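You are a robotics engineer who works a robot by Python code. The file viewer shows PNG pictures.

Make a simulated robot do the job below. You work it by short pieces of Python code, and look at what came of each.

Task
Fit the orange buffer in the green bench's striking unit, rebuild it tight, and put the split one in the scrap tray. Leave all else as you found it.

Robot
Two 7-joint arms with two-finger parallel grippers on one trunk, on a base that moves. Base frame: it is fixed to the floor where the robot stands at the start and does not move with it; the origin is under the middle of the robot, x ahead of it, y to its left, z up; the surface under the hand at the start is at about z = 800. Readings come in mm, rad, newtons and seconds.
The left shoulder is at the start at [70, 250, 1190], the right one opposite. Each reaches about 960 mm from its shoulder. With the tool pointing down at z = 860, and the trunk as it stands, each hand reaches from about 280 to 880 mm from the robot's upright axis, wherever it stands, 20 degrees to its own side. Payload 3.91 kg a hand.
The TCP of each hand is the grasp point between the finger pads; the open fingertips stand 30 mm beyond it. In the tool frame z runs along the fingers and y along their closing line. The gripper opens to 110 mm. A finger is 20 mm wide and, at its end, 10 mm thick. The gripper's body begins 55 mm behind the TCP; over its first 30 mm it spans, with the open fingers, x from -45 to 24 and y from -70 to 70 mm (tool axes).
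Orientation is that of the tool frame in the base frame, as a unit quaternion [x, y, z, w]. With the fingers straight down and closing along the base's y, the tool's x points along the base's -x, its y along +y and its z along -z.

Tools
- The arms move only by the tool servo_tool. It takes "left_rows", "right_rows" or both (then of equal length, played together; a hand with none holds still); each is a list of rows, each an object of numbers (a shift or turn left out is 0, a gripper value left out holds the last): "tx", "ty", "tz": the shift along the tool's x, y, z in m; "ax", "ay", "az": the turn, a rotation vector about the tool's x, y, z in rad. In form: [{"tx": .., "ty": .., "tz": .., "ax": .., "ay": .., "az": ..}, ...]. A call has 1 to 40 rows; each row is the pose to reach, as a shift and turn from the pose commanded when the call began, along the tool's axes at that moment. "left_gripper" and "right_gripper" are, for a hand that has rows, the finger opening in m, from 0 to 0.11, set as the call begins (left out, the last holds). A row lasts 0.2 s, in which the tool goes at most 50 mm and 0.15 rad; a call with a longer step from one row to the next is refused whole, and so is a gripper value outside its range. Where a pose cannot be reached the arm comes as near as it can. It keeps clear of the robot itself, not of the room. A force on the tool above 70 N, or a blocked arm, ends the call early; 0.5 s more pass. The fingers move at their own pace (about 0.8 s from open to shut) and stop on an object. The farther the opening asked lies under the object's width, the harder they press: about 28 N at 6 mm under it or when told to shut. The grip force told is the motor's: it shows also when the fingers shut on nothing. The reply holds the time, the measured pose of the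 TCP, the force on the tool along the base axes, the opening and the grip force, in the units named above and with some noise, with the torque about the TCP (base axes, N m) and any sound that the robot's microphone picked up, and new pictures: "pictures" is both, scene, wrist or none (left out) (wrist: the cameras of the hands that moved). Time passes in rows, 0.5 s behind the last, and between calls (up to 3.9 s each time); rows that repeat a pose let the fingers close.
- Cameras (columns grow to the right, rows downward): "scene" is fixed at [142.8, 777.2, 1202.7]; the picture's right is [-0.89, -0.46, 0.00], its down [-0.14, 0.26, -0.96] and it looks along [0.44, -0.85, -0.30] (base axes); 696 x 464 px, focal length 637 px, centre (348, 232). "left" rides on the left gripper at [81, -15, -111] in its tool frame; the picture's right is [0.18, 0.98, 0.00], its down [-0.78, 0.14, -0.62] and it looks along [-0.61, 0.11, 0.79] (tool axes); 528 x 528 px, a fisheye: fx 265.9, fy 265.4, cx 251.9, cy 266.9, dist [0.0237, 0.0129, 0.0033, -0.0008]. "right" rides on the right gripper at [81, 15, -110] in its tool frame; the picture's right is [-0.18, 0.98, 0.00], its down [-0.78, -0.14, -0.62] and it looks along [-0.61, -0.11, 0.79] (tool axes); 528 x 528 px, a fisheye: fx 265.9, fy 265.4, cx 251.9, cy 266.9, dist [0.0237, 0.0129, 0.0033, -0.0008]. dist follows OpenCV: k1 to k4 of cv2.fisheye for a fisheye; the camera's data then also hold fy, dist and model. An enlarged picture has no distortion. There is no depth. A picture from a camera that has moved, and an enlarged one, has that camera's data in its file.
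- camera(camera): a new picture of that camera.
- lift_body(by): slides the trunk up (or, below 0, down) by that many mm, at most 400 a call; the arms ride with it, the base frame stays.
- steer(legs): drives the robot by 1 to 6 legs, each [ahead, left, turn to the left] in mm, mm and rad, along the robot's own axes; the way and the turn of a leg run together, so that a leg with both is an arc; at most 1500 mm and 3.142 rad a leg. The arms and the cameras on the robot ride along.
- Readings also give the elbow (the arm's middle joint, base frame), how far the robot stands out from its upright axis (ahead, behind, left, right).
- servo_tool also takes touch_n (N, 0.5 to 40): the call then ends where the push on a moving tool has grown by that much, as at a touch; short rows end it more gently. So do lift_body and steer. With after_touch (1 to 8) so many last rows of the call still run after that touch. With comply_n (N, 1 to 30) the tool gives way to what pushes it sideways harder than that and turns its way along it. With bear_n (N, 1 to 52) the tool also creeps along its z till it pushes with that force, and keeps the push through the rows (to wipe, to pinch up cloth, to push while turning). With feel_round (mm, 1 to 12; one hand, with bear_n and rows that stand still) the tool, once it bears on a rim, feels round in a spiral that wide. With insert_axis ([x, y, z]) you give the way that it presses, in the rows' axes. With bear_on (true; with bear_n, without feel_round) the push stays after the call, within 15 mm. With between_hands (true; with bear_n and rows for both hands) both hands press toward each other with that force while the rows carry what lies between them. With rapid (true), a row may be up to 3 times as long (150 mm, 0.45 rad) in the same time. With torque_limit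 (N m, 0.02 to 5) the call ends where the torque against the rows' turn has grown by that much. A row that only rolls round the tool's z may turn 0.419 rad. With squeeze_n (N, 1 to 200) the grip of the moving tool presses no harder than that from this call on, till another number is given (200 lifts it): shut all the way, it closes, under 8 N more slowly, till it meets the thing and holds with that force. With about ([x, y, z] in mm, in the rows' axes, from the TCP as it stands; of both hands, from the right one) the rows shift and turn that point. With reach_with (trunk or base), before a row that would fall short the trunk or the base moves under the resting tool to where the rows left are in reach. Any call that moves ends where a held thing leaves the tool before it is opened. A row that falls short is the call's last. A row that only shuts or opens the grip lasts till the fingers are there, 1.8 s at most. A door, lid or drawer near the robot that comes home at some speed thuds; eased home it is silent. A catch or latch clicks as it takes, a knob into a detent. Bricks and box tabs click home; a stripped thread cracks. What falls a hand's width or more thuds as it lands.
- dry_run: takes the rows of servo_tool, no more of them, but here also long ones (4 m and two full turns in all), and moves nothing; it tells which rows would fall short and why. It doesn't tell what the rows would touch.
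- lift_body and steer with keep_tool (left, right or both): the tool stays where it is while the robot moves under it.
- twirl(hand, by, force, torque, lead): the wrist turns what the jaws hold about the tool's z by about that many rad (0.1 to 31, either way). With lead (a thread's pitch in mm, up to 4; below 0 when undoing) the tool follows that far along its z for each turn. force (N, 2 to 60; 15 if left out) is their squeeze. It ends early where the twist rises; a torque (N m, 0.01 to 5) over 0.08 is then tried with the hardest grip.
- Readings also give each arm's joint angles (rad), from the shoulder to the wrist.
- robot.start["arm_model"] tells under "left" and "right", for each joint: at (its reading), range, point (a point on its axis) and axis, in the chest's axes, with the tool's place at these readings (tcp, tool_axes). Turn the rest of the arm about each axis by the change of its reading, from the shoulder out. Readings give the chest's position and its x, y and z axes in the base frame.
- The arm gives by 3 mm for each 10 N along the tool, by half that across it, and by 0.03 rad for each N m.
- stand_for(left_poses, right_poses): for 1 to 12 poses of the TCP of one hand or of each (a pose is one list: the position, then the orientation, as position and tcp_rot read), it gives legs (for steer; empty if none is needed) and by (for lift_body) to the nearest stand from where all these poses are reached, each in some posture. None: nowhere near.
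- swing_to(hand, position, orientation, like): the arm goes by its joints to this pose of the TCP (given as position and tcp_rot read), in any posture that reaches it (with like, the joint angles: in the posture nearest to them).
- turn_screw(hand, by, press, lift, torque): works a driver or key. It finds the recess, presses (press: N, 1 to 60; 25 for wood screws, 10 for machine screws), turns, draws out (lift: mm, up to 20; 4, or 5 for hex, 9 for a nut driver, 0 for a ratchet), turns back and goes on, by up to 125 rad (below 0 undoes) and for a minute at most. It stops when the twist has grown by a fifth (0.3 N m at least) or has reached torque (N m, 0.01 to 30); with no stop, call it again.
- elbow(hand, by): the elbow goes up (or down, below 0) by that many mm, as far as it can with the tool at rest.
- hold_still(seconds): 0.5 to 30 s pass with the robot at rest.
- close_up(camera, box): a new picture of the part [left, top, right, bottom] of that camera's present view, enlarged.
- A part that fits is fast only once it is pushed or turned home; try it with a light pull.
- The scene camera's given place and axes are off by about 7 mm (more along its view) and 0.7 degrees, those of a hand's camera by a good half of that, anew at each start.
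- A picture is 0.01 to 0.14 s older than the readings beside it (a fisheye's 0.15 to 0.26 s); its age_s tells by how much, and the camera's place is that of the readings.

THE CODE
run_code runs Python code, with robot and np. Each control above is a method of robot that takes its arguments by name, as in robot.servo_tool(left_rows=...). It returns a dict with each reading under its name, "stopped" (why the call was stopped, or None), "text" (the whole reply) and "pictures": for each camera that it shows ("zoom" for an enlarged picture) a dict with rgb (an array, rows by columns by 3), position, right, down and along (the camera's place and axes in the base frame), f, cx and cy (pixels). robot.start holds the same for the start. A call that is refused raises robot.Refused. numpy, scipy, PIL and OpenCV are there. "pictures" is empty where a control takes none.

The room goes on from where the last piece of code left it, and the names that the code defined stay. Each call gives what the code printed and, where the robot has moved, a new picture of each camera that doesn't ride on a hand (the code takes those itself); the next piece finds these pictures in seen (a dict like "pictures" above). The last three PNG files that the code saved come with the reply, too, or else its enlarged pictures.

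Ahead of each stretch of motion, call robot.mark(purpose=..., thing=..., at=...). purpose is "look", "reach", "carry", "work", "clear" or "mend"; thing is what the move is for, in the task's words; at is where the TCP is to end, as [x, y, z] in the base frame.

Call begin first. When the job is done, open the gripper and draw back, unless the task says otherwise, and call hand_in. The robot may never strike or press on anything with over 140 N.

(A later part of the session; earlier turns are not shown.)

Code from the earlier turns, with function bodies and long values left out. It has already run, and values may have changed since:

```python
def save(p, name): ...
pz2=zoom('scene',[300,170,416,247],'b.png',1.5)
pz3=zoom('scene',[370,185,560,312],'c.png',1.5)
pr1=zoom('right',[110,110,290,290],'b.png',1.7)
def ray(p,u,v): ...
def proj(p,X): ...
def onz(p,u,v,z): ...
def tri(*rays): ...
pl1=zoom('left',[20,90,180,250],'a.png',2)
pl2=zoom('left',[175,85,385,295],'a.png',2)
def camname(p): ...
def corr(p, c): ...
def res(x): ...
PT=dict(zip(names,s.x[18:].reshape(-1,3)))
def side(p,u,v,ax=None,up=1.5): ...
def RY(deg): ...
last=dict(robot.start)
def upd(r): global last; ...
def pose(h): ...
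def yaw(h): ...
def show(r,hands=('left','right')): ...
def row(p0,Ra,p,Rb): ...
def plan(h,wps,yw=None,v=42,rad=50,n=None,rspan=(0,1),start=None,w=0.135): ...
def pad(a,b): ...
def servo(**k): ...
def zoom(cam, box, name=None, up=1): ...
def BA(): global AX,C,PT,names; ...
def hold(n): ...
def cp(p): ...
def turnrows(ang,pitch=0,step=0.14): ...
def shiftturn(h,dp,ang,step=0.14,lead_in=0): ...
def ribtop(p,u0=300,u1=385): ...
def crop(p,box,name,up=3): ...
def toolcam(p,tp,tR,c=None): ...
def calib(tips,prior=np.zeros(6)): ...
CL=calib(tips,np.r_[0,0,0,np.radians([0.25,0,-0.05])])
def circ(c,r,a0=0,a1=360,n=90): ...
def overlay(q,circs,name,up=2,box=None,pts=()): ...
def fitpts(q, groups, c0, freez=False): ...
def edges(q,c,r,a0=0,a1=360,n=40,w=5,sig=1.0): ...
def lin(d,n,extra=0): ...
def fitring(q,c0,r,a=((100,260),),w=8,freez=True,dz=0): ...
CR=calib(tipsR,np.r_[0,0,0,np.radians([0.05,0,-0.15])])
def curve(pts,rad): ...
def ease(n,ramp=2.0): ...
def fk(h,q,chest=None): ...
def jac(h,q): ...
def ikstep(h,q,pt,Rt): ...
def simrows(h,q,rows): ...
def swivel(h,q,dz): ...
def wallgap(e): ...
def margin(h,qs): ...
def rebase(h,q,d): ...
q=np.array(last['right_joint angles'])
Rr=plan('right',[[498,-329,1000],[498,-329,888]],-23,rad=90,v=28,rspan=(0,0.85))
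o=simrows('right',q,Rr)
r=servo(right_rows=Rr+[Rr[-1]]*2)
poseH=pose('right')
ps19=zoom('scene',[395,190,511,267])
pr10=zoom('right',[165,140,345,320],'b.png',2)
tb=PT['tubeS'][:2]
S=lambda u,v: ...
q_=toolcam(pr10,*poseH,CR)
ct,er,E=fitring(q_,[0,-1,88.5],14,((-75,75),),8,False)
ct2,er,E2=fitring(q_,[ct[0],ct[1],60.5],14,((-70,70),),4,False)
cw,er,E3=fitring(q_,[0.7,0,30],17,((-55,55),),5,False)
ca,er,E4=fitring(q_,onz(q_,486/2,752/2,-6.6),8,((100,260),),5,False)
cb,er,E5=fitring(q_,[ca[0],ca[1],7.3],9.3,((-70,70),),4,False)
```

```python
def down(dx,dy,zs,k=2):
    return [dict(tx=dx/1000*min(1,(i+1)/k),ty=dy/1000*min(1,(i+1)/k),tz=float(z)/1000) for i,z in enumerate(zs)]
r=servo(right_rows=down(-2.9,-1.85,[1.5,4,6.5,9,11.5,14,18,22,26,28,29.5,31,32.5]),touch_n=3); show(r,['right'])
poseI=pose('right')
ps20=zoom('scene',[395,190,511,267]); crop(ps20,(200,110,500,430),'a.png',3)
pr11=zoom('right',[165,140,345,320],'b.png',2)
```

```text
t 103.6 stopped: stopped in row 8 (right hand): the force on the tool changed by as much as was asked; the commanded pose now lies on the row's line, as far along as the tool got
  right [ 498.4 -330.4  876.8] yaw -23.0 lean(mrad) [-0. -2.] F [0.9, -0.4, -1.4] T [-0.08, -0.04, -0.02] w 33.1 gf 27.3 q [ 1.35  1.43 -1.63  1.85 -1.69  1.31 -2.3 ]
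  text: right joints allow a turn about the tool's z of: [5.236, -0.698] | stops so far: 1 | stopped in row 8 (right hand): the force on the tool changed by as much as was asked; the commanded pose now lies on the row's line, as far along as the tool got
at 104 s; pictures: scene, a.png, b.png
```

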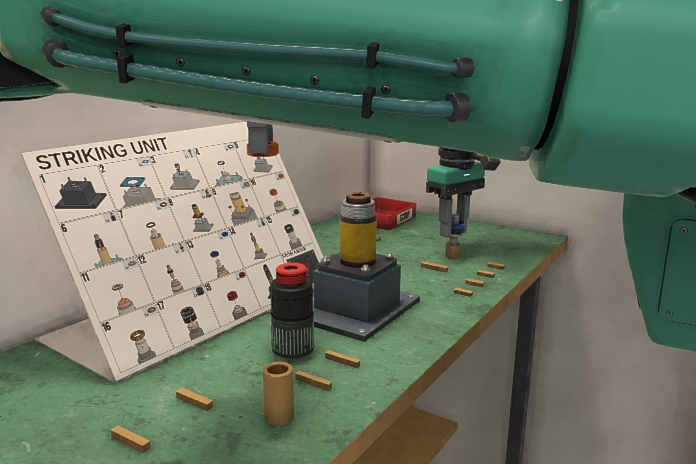

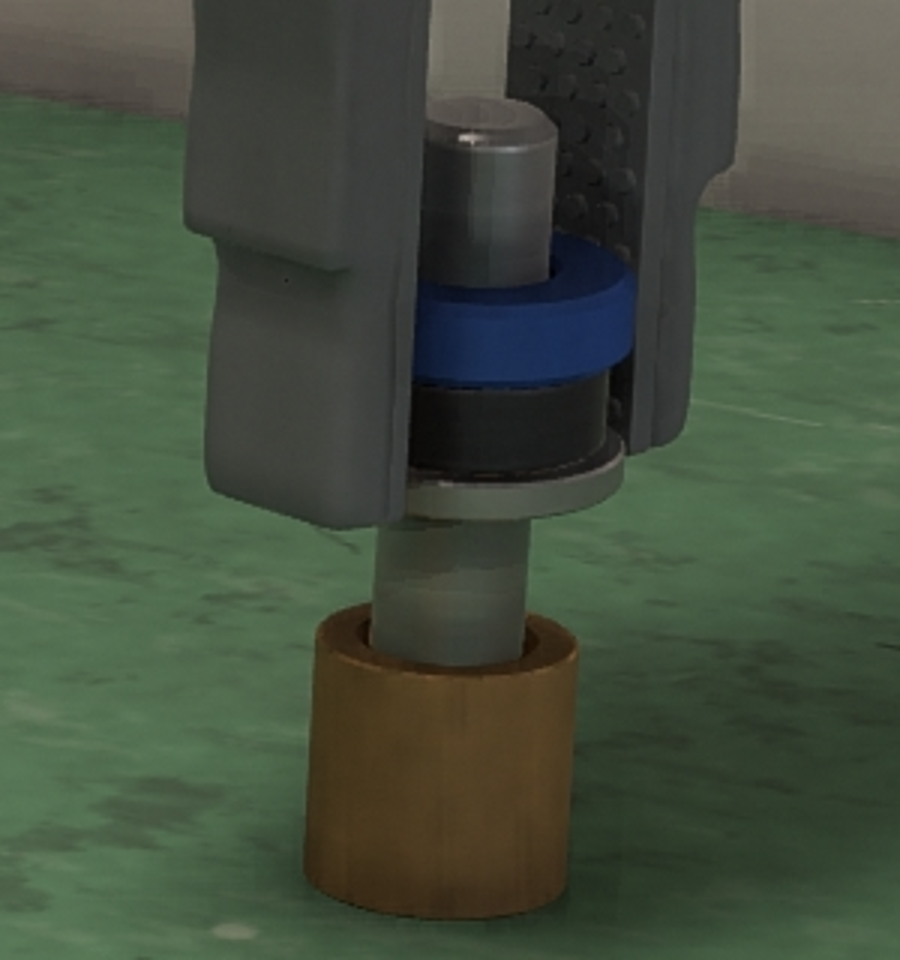

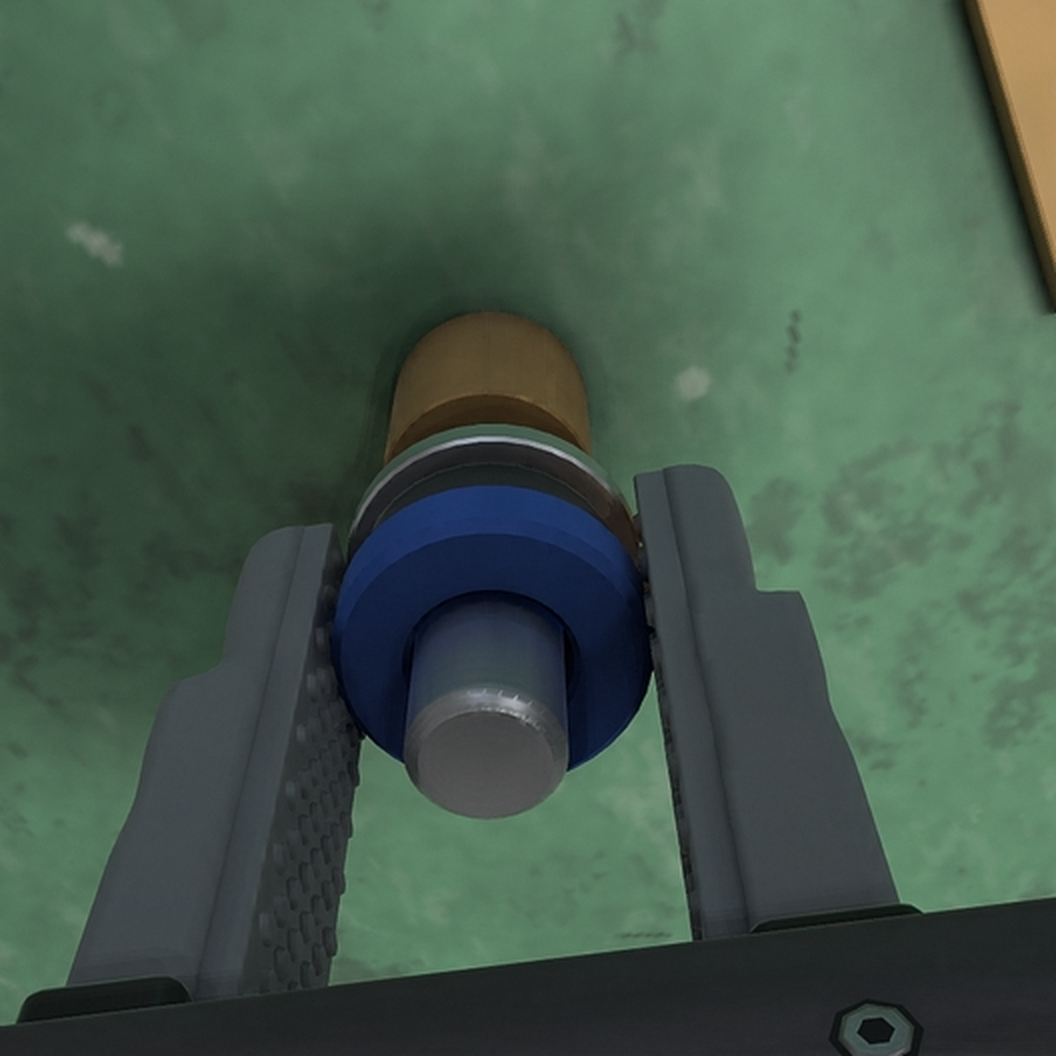

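```python
q_=toolcam(pr11,*poseI,CR)
ct,er,E=fitring(q_,[0,0,76.5],14,((-75,75),),8,False); print('tube foot',ct,er)
ct2,er,E2=fitring(q_,[ct[0],ct[1],48.3],14,((-60,60),),4,False); print('tube top',ct2,er)
d=pose('right')[1].inv().apply([0.2,-0.4,0]); print(d)
r=servo(right_rows=down(d[0],d[1],[1.5,4,8,12,15,16.5,18,19.5,21]),touch_n=4); show(r,['right'])
poseJ=pose('right')
ps21=zoom('scene',[395,190,511,267]); crop(ps21,(200,110,500,430),'a.png',3)
```

```text
tube foot [-1.39 -1.15 76.5 ] 0.07597462377818864
tube top [-1.02 -1.01 48.3 ] 0.09677060470880505
[-0.34 -0.29  0.  ]
t 105.6 stopped: stopped in row 8 (right hand): the force on the tool changed by as much as was asked; the commanded pose now lies on the row's line, as far along as the tool got
  right [ 498.6 -332.1  860.6] yaw -23.0 lean(mrad) [-2.  0.] F [0.7, 0.3, 0.4] T [-0.01, 0.0, 0.01] w 32.1 gf 28.1 q [ 1.32  1.42 -1.64  1.84 -1.7   1.28 -2.31]
  text: right joints allow a turn about the tool's z of: [5.236, -0.698] | stops so far: 1 | stopped in row 8 (right hand): the force on the tool changed by as much as was asked; the commanded pose now lies on the row's line, as far along as the tool got
at 106 s; pictures: scene, a.png
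```

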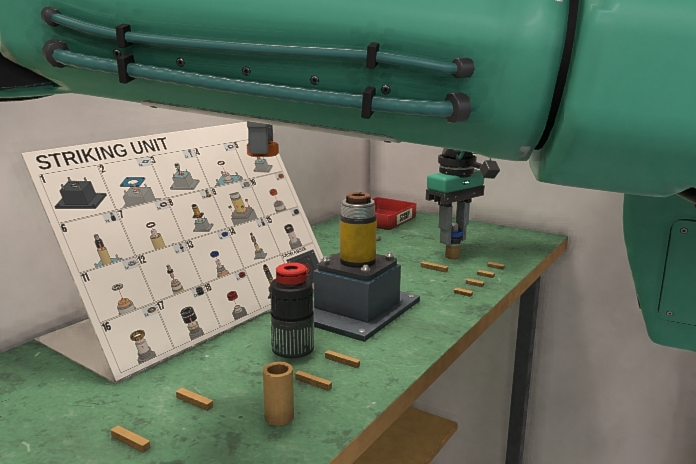

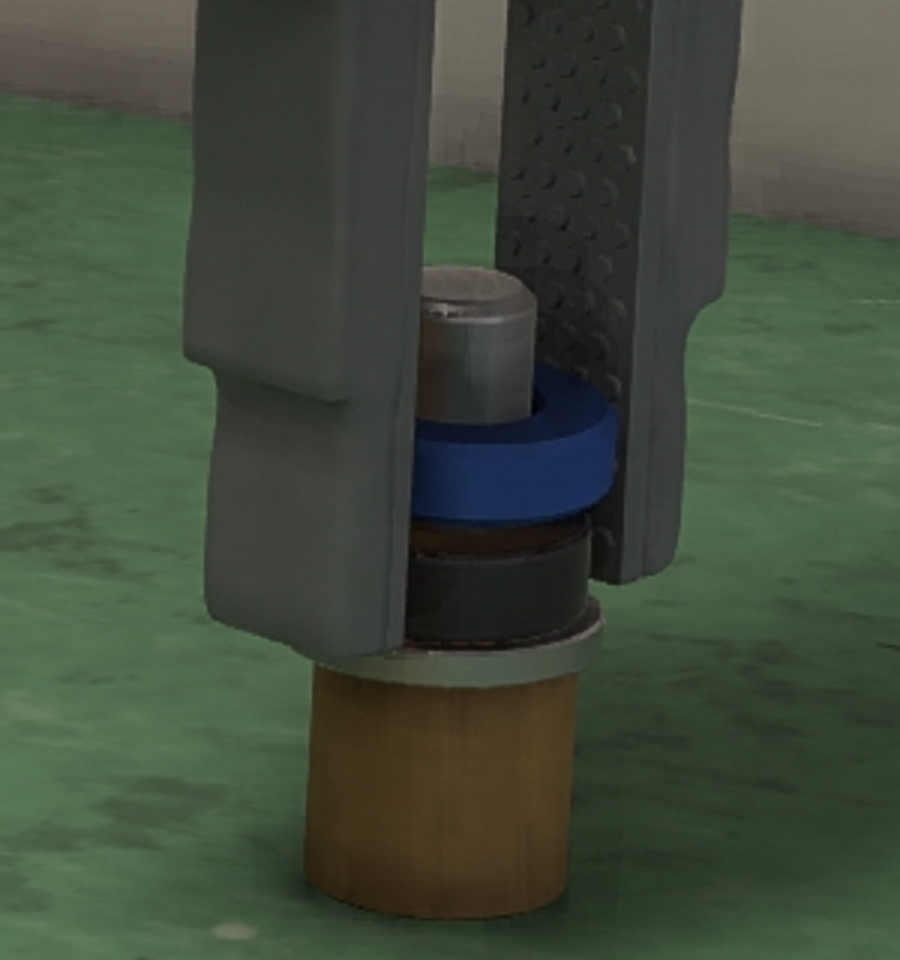

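```python
robot.mark(purpose='clear',thing="washer with the anvil and blue ring on it",at=[498.6,-332,910])
r=servo(right_rows=hold(1),right_gripper=0.048); show(r,['right'])
poseK=pose('right'); pr12=zoom('right',[165,140,345,320])
p=pose('right')[0]
robot.mark(purpose='reach',thing="split buffer",at=[545.8,-24.3,1005.5])
Rr=plan('right',[[p[0],p[1],1010],[545.8,-24.3,1075],[545.8,-24.3,1022]],-40,rad=[85,45],v=40,rspan=(0.15,0.9))
o=simrows('right',np.array(last['right_joint angles']),Rr); print(o[-1][1],o[-1][2],min(wallgap(x[2]) for x in o),np.round([x[0] for x in o]))
r=servo(right_rows=Rr+[Rr[-1]]*1); show(r,['right']); print(last['right_elbow'])
poseL=pose('right')
ps22=zoom('scene',[395,190,511,267]); crop(ps22,(200,110,500,430),'a.png',2)
pr13=zoom('right',[165,140,345,320],'b.png',2)
ps23=zoom('scene',[300,158,416,235]); crop(ps23,(180,60,520,380),'c.png',3)
```

```text
t 106.3 stopped: None
  right [ 497.8 -330.9  861.2] yaw -23.0 lean(mrad) [-2.  0.] F [0.2, 0.0, 0.1] T [0.01, -0.05, 0.04] w 48.0 gf 0.1 q [ 1.32  1.42 -1.64  1.84 -1.69  1.28 -2.3 ]
  text: right joints allow a turn about the tool's z of: [5.236, -0.698] | stops so far: 1
[ 1.57  0.83 -1.48  1.98 -1.54  1.65 -1.3 ] [ 374.3  -353.59 1183.56] 54.24010884799935 [[ 496. -332.  871.]
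 [ 496. -332.  899.]
 [ 496. -331.  936.]
 [ 497. -324.  972.]
 [ 501. -304. 1002.]
 [ 505. -273. 1022.]
 [ 511. -238. 1031.]
 [ 517. -202. 1039.]
 [ 522. -166. 1046.]
 [ 528. -130. 1054.]
 [ 534.  -95. 1062.]
 [ 539.  -59. 1069.]
 [ 544.  -29. 1053.]
 [ 545.  -25. 1031.]
 [ 545.  -25. 1024.]]
t 109.8 stopped: None
  right [ 546.6  -22.4 1021.9] yaw -40.1 lean(mrad) [ 4. -1.] F [0.4, -0.5, 0.3] T [0.04, -0.02, 0.03] w 48.0 gf 0.1 q [ 1.57  0.83 -1.48  1.99 -1.54  1.66 -1.29]
  text: right joints allow a turn about the tool's z of: [4.189, -1.571] | stops so far: 1
[370.7, -351.9, 1184.3]
at 110 s; pictures: scene, a.png, b.png, c.png
```

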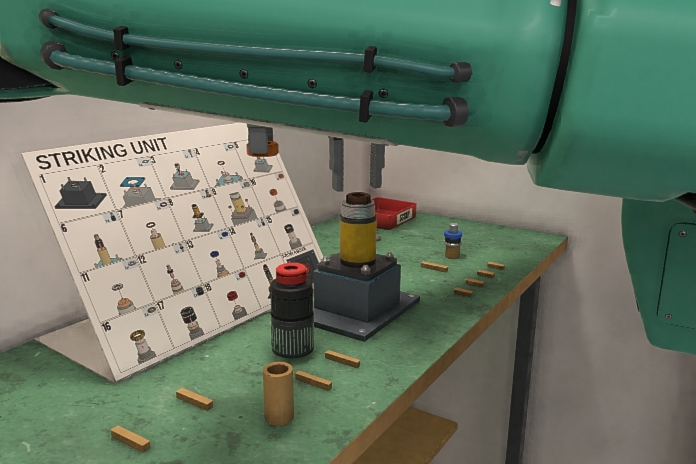

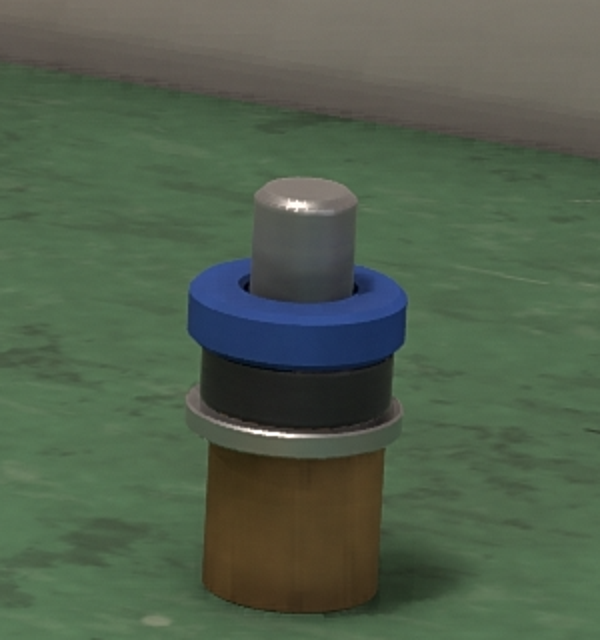

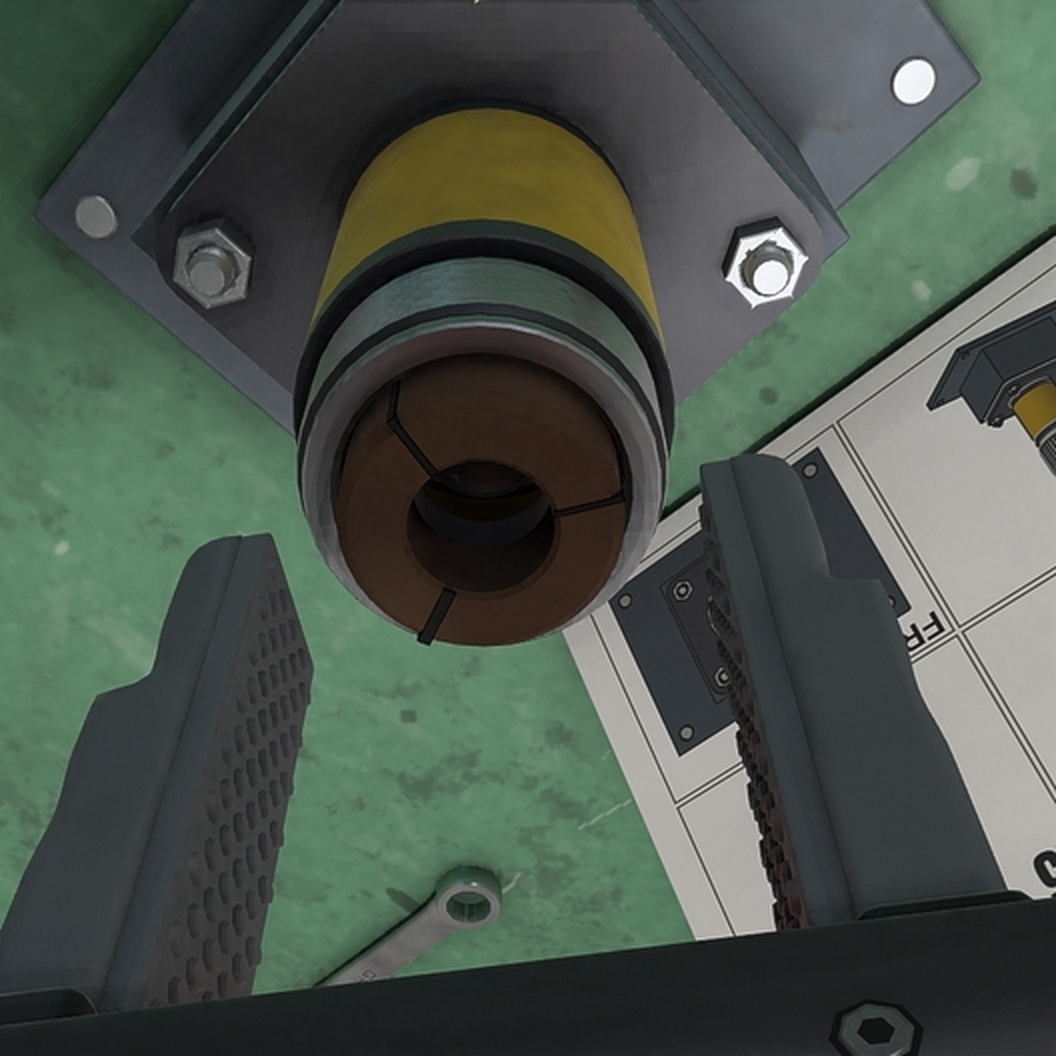

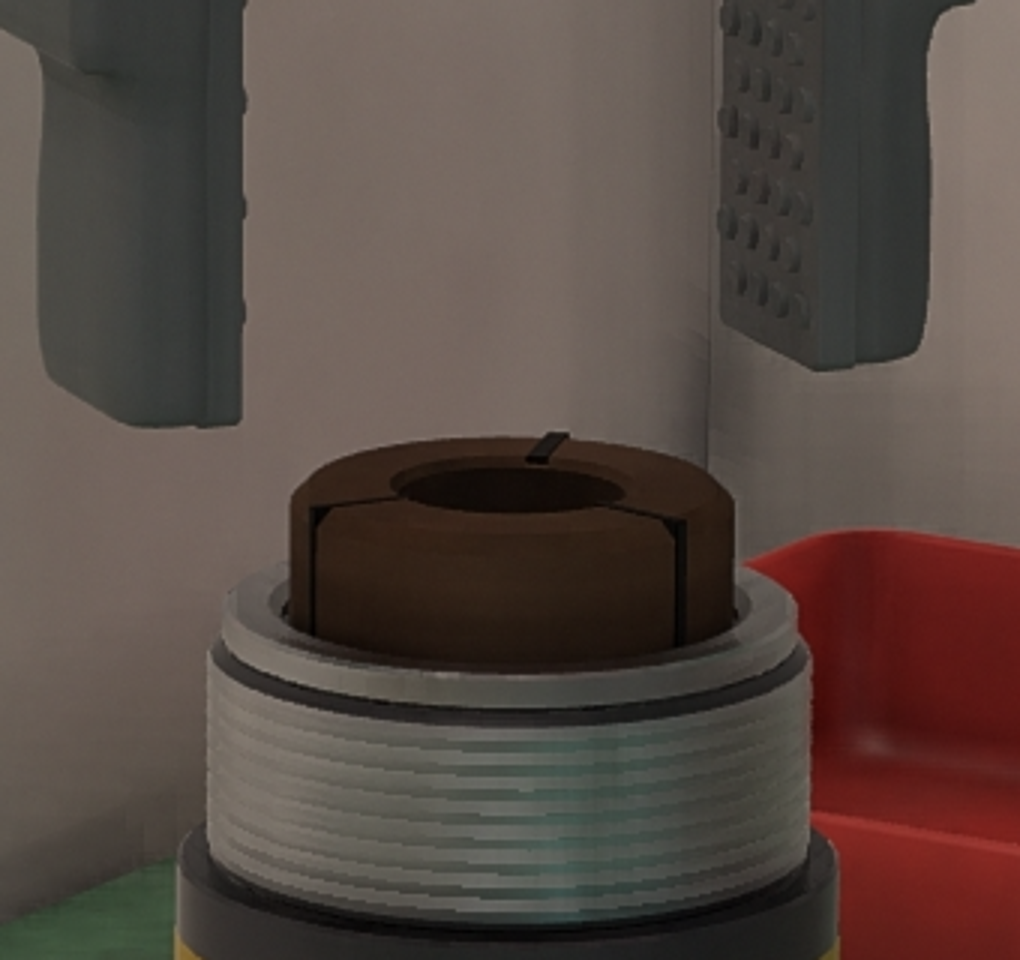

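```python
q_=toolcam(pr13,*poseL,CR)
co,er,E=fitring(q_,onz(q_,481/2,520/2,40.5),18,((120,240),),6,False); print('old',co,er)
ps24=zoom('scene',[340,170,456,247],'a.png',1.5)
pl13=robot.camera(camera='left')['pictures']['left']
print('back edge',onz(cp(pl1),0,848/2,800),onz(cp(pl1),495/2,945/2,800),onz(cp(pl2),625/2,1047/2,800),onz(cp(pz2),350/1.5,415/1.5,800))
for z in (832,836,840):
    print(z,'NL',onz(cp(pz2),808/1.5,411/1.5,z),'FR',onz(cp(pz2),712/1.5,248/1.5,z),'NR',onz(cp(pz3),254/1.5,100/1.5,z),'FL(left cam)',onz(cp(pl1),100/2,830/2,z),'NR(right cam)',onz(cp(pr1),142/1.7,778/1.7,z))
```

```text
old [ 1.78 -2.24 40.5 ] 0.06653300024877673
back edge [ 825.71 -547.35  800.  ] [ 845.19 -261.19  800.  ] [912.35 515.95 800.  ] [ 832.95 -488.11  800.  ]
832 NL [ 681.5  -442.32  832.  ] FR [ 772.48 -580.47  832.  ] NR [ 671.83 -569.56  832.  ] FL(left cam) [ 778.46 -437.58  832.  ] NR(right cam) [ 666.73 -552.76  832.  ]
836 NL [ 675.57 -429.05  836.  ] FR [ 765.57 -565.71  836.  ] NR [ 666.   -554.91  836.  ] FL(left cam) [ 775.73 -432.57  836.  ] NR(right cam) [ 664.21 -549.61  836.  ]
840 NL [ 669.64 -415.79  840.  ] FR [ 758.65 -550.94  840.  ] NR [ 660.18 -540.26  840.  ] FL(left cam) [ 772.99 -427.56  840.  ] NR(right cam) [ 661.68 -546.45  840.  ]
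at 110 s; pictures: a.png
```

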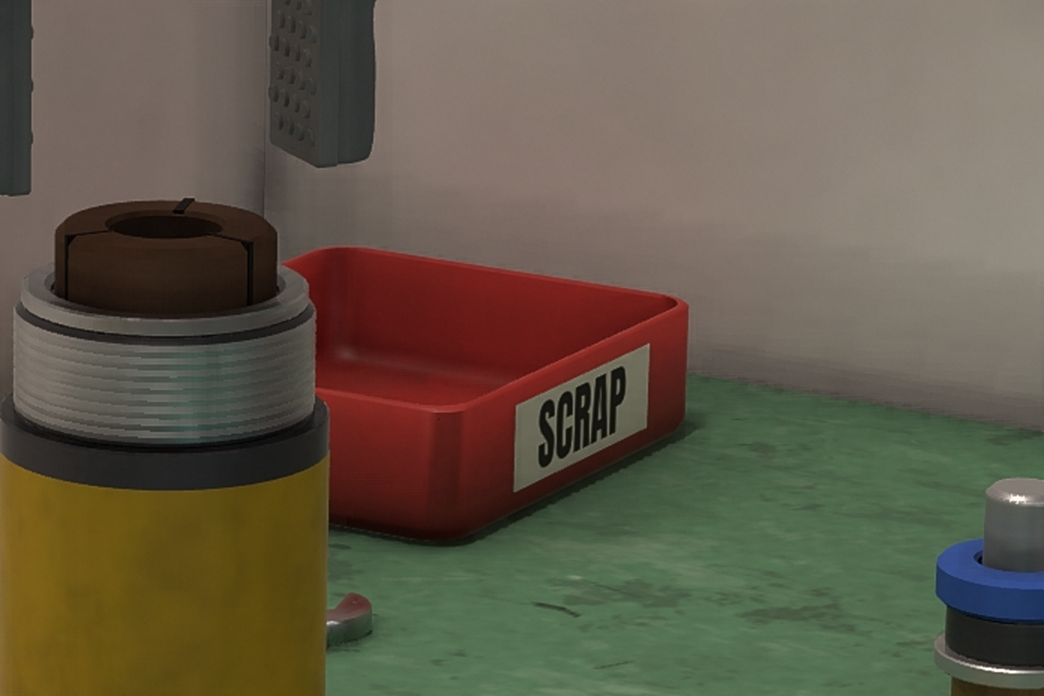

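```python
r=servo(right_rows=down(1.2,-2.2,[4,10,15,17.2,17.2])); show(r,['right'])
r=servo(right_rows=hold(1),right_gripper=0.0); show(r,['right'])
ps25=zoom('scene',[300,158,416,235]); crop(ps25,(180,60,520,380),'a.png',2)
if 32<last['right_grip_width']<37.5:
    robot.mark(purpose='carry',thing="split buffer",at=[716,-484,840])
    r=servo(right_rows=[dict(tz=-z/1000) for z in (2,5,9,14,19)],touch_n=15); show(r,['right'])
    ps26=zoom('scene',[300,158,416,235]); crop(ps26,(180,20,520,340),'b.png',3)
    poseM=pose('right'); pr14=zoom('right',[165,140,345,320],'c.png',2)
```

```text
t 111.0 stopped: None
  right [ 545.1  -23.5 1003.9] yaw -40.1 lean(mrad) [ 4. -1.] F [0.1, -0.5, 0.2] T [0.0, 0.0, 0.0] w 48.0 gf 0.0 q [ 1.54  0.84 -1.49  2.   -1.57  1.63 -1.29]
  text: right joints allow a turn about the tool's z of: [4.189, -1.571] | stops so far: 1
t 111.6 stopped: None
  right [ 544.9  -23.9 1003.9] yaw -40.1 lean(mrad) [ 2. -1.] F [0.3, -0.2, 0.3] T [0.02, -0.01, 0.02] w 34.7 gf 27.5 q [ 1.54  0.84 -1.49  2.   -1.57  1.63 -1.29]
  text: right joints allow a turn about the tool's z of: [4.189, -1.571] | stops so far: 1
t 113.0 stopped: None
  right [ 546.5  -23.  1022.5] yaw -40.1 lean(mrad) [ 2. -1.] F [0.3, -0.6, -0.2] T [-0.02, 0.03, 0.01] w 34.7 gf 27.6 q [ 1.57  0.84 -1.47  1.99 -1.54  1.66 -1.29]
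  text: right joints allow a turn about the tool's z of: [4.189, -1.571] | stops so far: 1
at 113 s; pictures: scene, a.png, b.png, c.png
```

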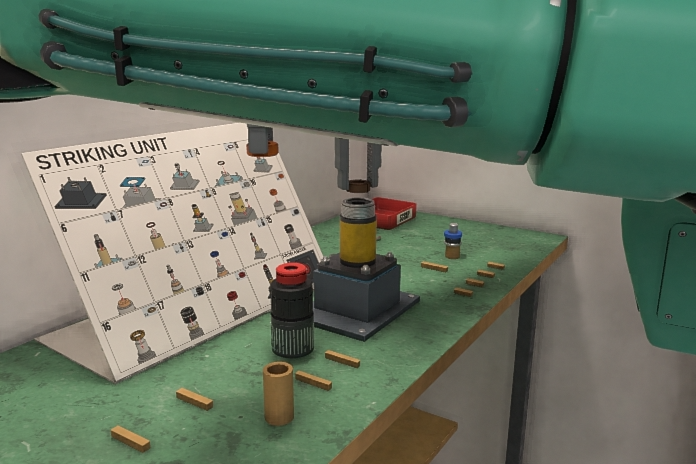

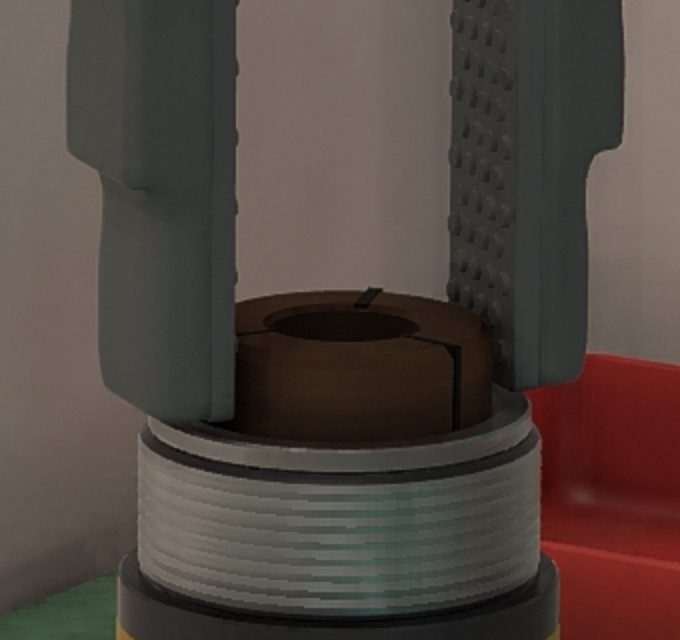

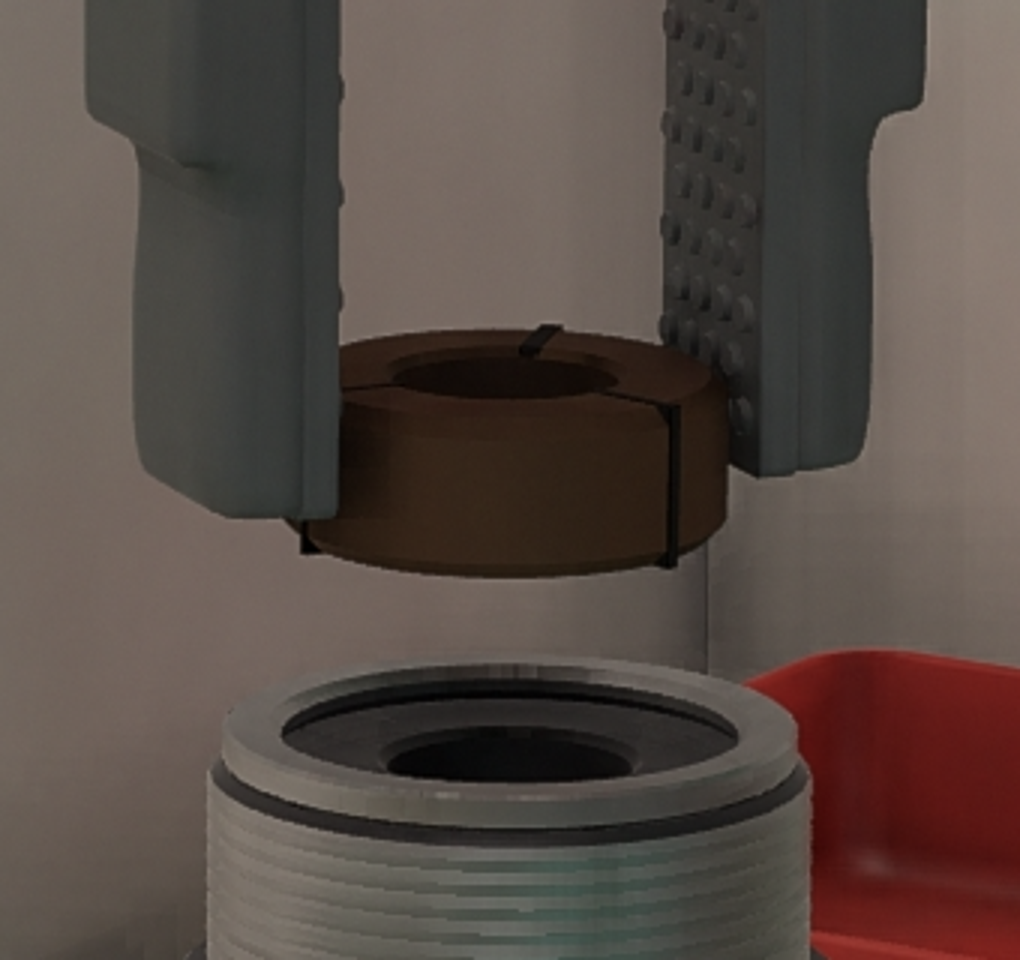

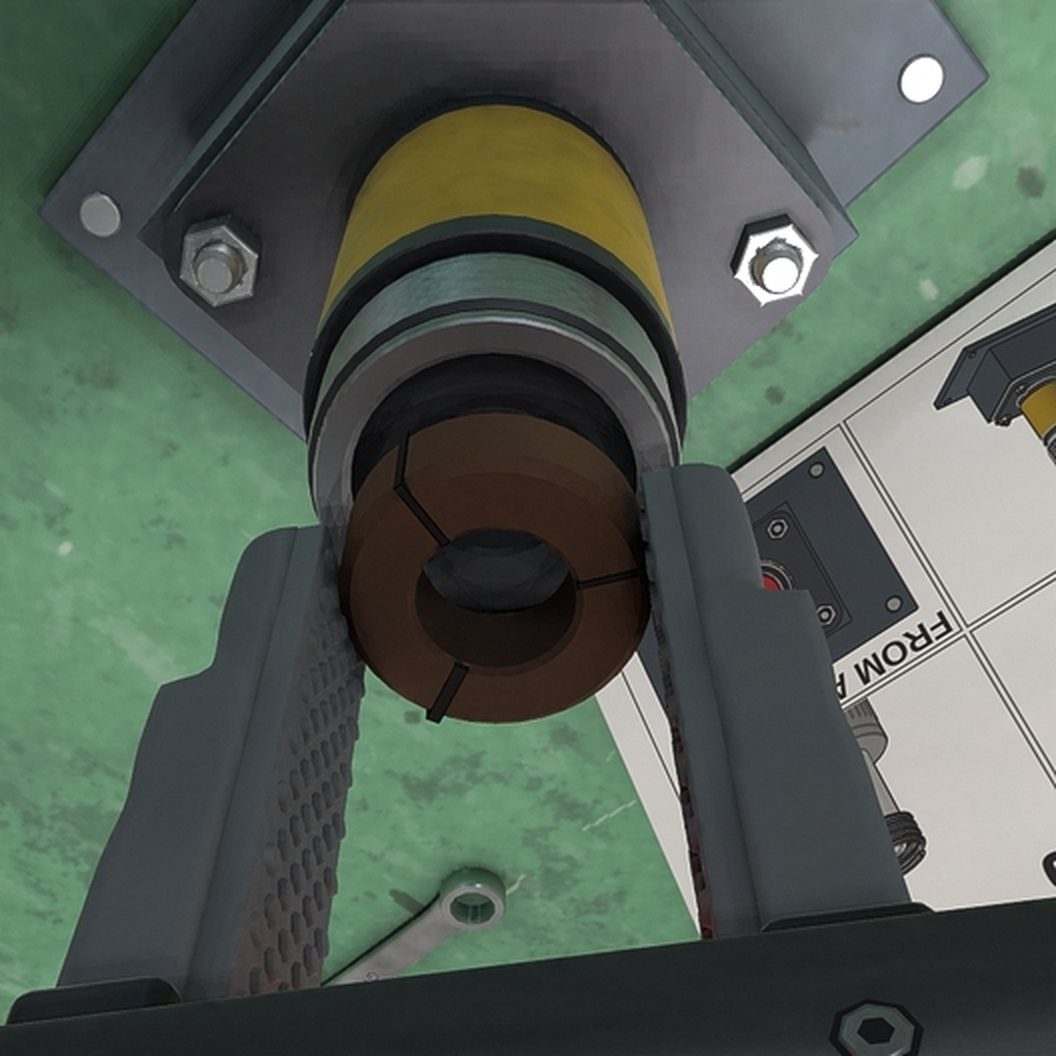

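```python
Rr=plan('right',[[610,-260,1025],[716,-484,935],[716,-484,850]],-45,rad=[100,50],v=40)
Lb=plan('left',[[546.5,-23.5,1075],[546.5,-23.5,1019]],27,rad=45,v=34)
L=hold(len(Rr)-len(Lb))+Lb
o=simrows('right',np.array(last['right_joint angles']),Rr); ol=simrows('left',np.array(last['left_joint angles']),L)
print(len(Rr),len(Lb),o[-1][1],min(wallgap(x[2]) for x in o),margin('right',[x[1] for x in o]),ol[-1][1],ol[-1][2],margin('left',[x[1] for x in ol]))
print('closest hands',min(np.linalg.norm((a[0]-b[0])[:2]) for a,b in zip(o,ol)))
t=robot.dry_run(left_rows=L,right_rows=Rr)['text']; print(t)
if 'every row' in t:
    robot.mark(purpose='carry',thing="split buffer to the scrap tray (right hand), orange buffer to its seat (left hand)",at=[716,-484,839])
    r=servo(left_rows=L+[L[-1]],right_rows=Rr+[Rr[-1]]); show(r); print(last['left_elbow'],last['right_elbow'],last['chest position'])
    poseN=pose('left')
    pr15=zoom('right',[100,100,420,420],'a.png',1.5)
    pl14=zoom('left',[165,140,345,320],'b.png',2)
    ps27=zoom('scene',[300,158,416,235]); crop(ps27,(180,20,520,340),'c.png',3)
```

```text
17 10 [ 1.33  0.78 -1.49  0.43 -1.56  1.38 -2.72] 107.72001250992196 [1.4  1.19 1.07 0.39 1.25 0.34 0.28] [ 1.59 -0.18 -1.52  1.28  1.57 -1.62  1.93] [ 480.86  341.27 1191.29] [1.29 0.22 1.05 0.81 1.17 0.24 1.07]
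closest hands 224.48400871109817
every row is in reach
t 117.5 stopped: None
  left [ 547.8  -21.8 1018.2] yaw 27.3 lean(mrad) [ 4. -1.] F [0.4, 0.0, -0.2] T [0.0, -0.08, 0.03] w 34.3 gf 27.5 q [ 1.57 -0.17 -1.5   1.29  1.54 -1.63  1.94]
  right [ 714.6 -485.4  850.9] yaw -44.8 lean(mrad) [-2. -4.] F [0.6, -0.3, -0.3] T [-0.01, 0.0, -0.01] w 34.7 gf 28.6 q [ 1.32  0.8  -1.48  0.45 -1.58  1.37 -2.71]
  text: left joints allow a turn about the tool's z of: [4.887, -1.047] | right joints allow a turn about the tool's z of: [5.585, -0.175] | stops so far: 1
[480.9, 347.4, 1189.8] [379.0, -337.6, 1114.0] [24.6, 179.6, 1187.0]
at 118 s; pictures: scene, a.png, b.png, c.png
```

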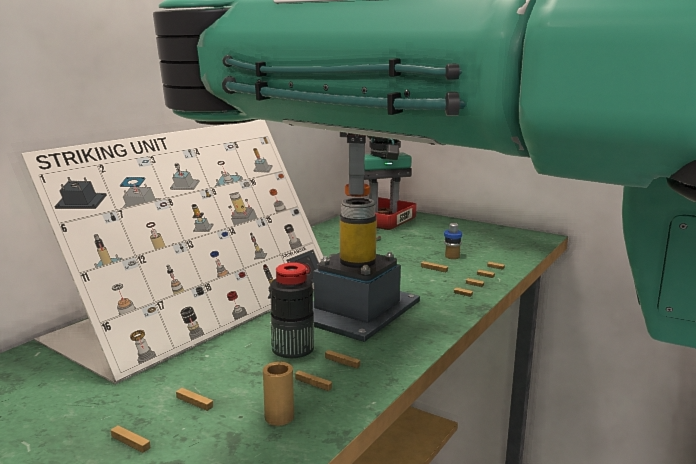

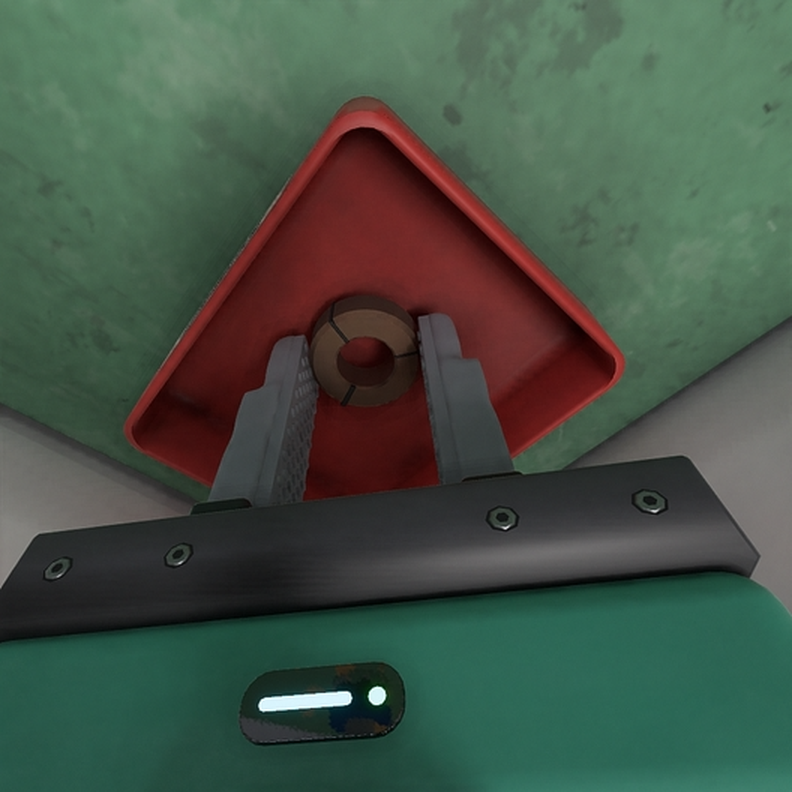

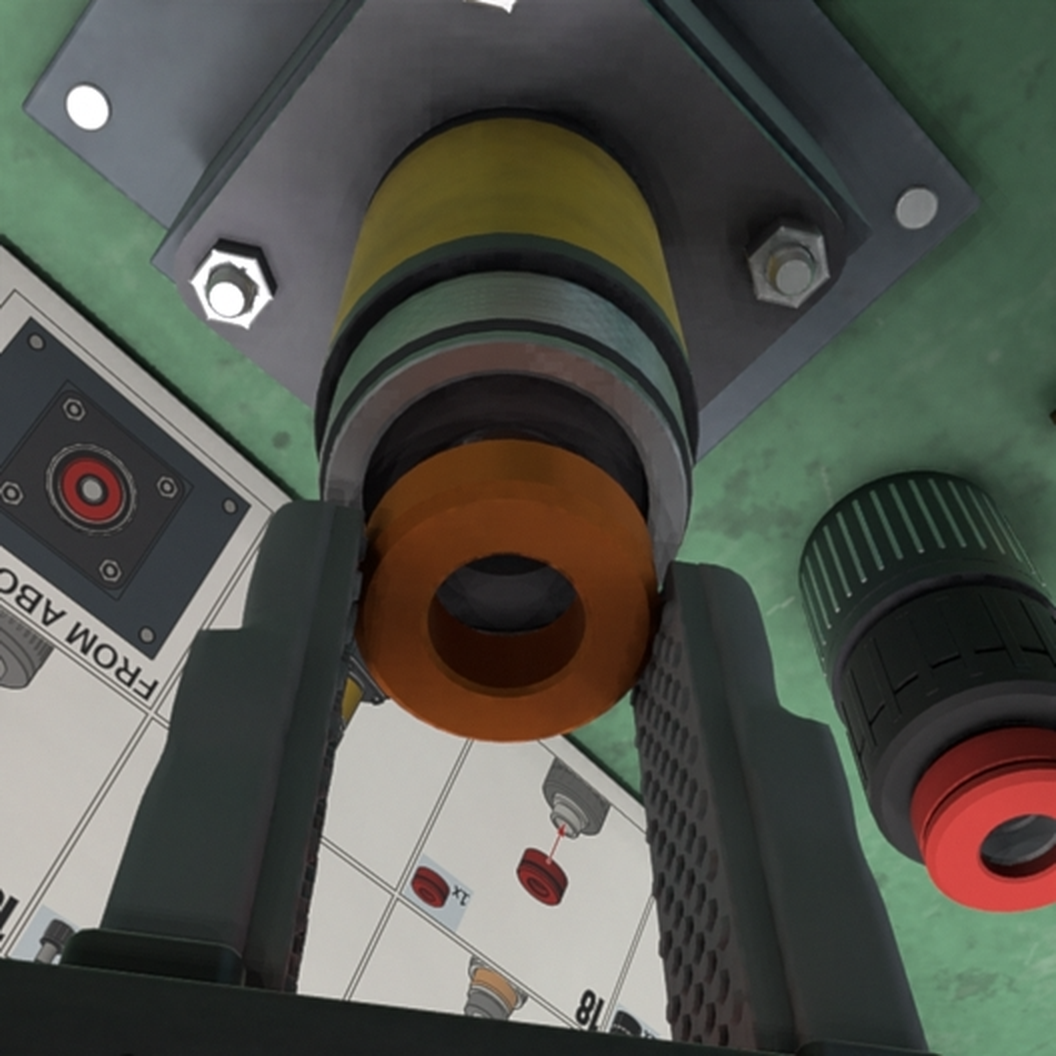

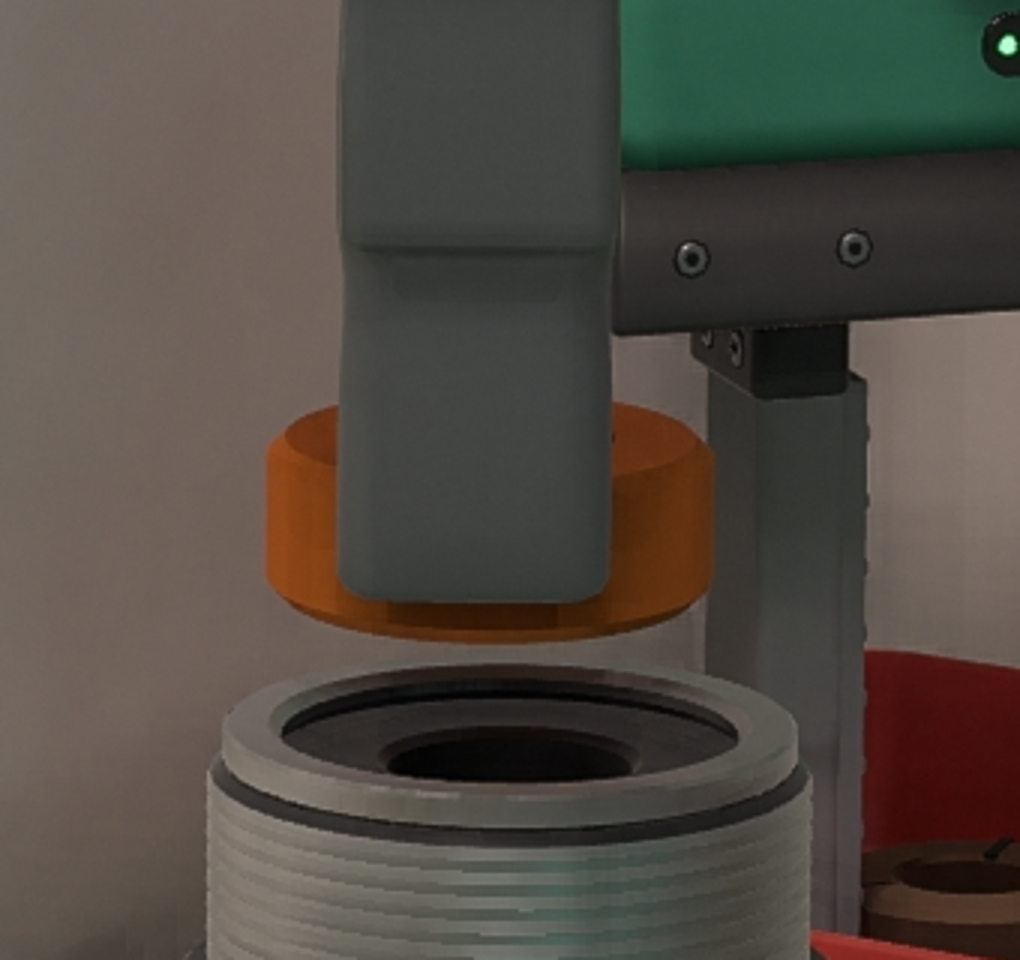

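```python
robot.mark(purpose='carry',thing="split buffer into the scrap tray",at=[715,-485,838])
r=servo(right_rows=[dict(tz=z/1000) for z in (4,8,10,12,14,16,18)],touch_n=3); show(r,['right'])
if r['stopped']:
    robot.mark(purpose='clear',thing="split buffer",at=[715,-485,838])
    r=servo(right_rows=hold(1),right_gripper=0.048); show(r)
poseN=pose('left')
pl14=zoom('left',[165,140,345,320])
ps27=zoom('scene',[300,158,416,235]); crop(ps27,(180,20,520,340),'c.png',3)
q_=toolcam(pl14,*poseN,CL)
cb,er,E=fitring(q_,[1.3,0,23.5],18,((135,225),),8,False); print('buffer top',cb,er)
cb2,er,E2=fitring(q_,[cb[0],cb[1],35.0],18,((-60,60),),6,False); print('buffer foot',cb2,er)
cs,er,E3=fitring(q_,[2.8,-1,46.3],18.6,((-60,60),),8,False); print('seat',cs,er)
cs2,er,E4=fitring(q_,[cs[0],cs[1],68.5],27,((-70,70),),6,False); print('shoulder',cs2,er)
cs3,er,E5=fitring(q_,[cs[0],cs[1],50],24.5,((-70,70),),4,False); print('thread',cs3,er)
overlay(q_,[(cb,18),(cb2,18,-80,80),(cs,18.6,-90,90),(cs2,27,-90,90),(cs3,24.5,-90,90)],'a.png',3,(120,90,390,400),[E,E2,E3,E4,E5])
```

```text
t 119.4 stopped: stopped in row 7 (right hand): the force on the tool changed by as much as was asked; the commanded pose now lies on the row's line, as far along as the tool got
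  right [ 715.9 -484.8  838.5] yaw -44.8 lean(mrad) [ 1. -3.] F [0.6, 1.2, 1.3] T [0.01, -0.04, 0.0] w 34.7 gf 27.8 q [ 1.31  0.77 -1.47  0.4  -1.57  1.36 -2.73]
  text: right joints allow a turn about the tool's z of: [5.76, -0.175] | stops so far: 1 | stopped in row 7 (right hand): the force on the tool changed by as much as was asked; the commanded pose now lies on the row's line, as far along as the tool got
t 119.9 stopped: None
  left [ 547.9  -22.  1018. ] yaw 27.3 lean(mrad) [2. 0.] F [0.4, -0.5, 0.3] T [-0.01, -0.01, 0.0] w 34.3 gf 27.6 q [ 1.57 -0.17 -1.5   1.29  1.54 -1.63  1.94]
  right [ 714.8 -485.3  839.2] yaw -44.8 lean(mrad) [-2.  1.] F [-0.3, 0.4, 1.0] T [0.02, 0.0, 0.0] w 47.6 gf 0.1 q [ 1.31  0.77 -1.47  0.4  -1.57  1.36 -2.73]
  text: right joints allow a turn about the tool's z of: [5.76, -0.175] | stops so far: 1
buffer top [-1.66  0.77 23.5 ] 0.0532228035827611
buffer foot [-1.08  0.97 35.  ] 0.10710147269622006
seat [ 1.97 -0.65 46.3 ] 0.06969965551208723
shoulder [ 3.58 -1.14 68.5 ] 0.04202813634695346
thread [ 1.51 -0.77 50.  ] 0.09954880293353696
at 120 s; pictures: scene, c.png, a.png
```

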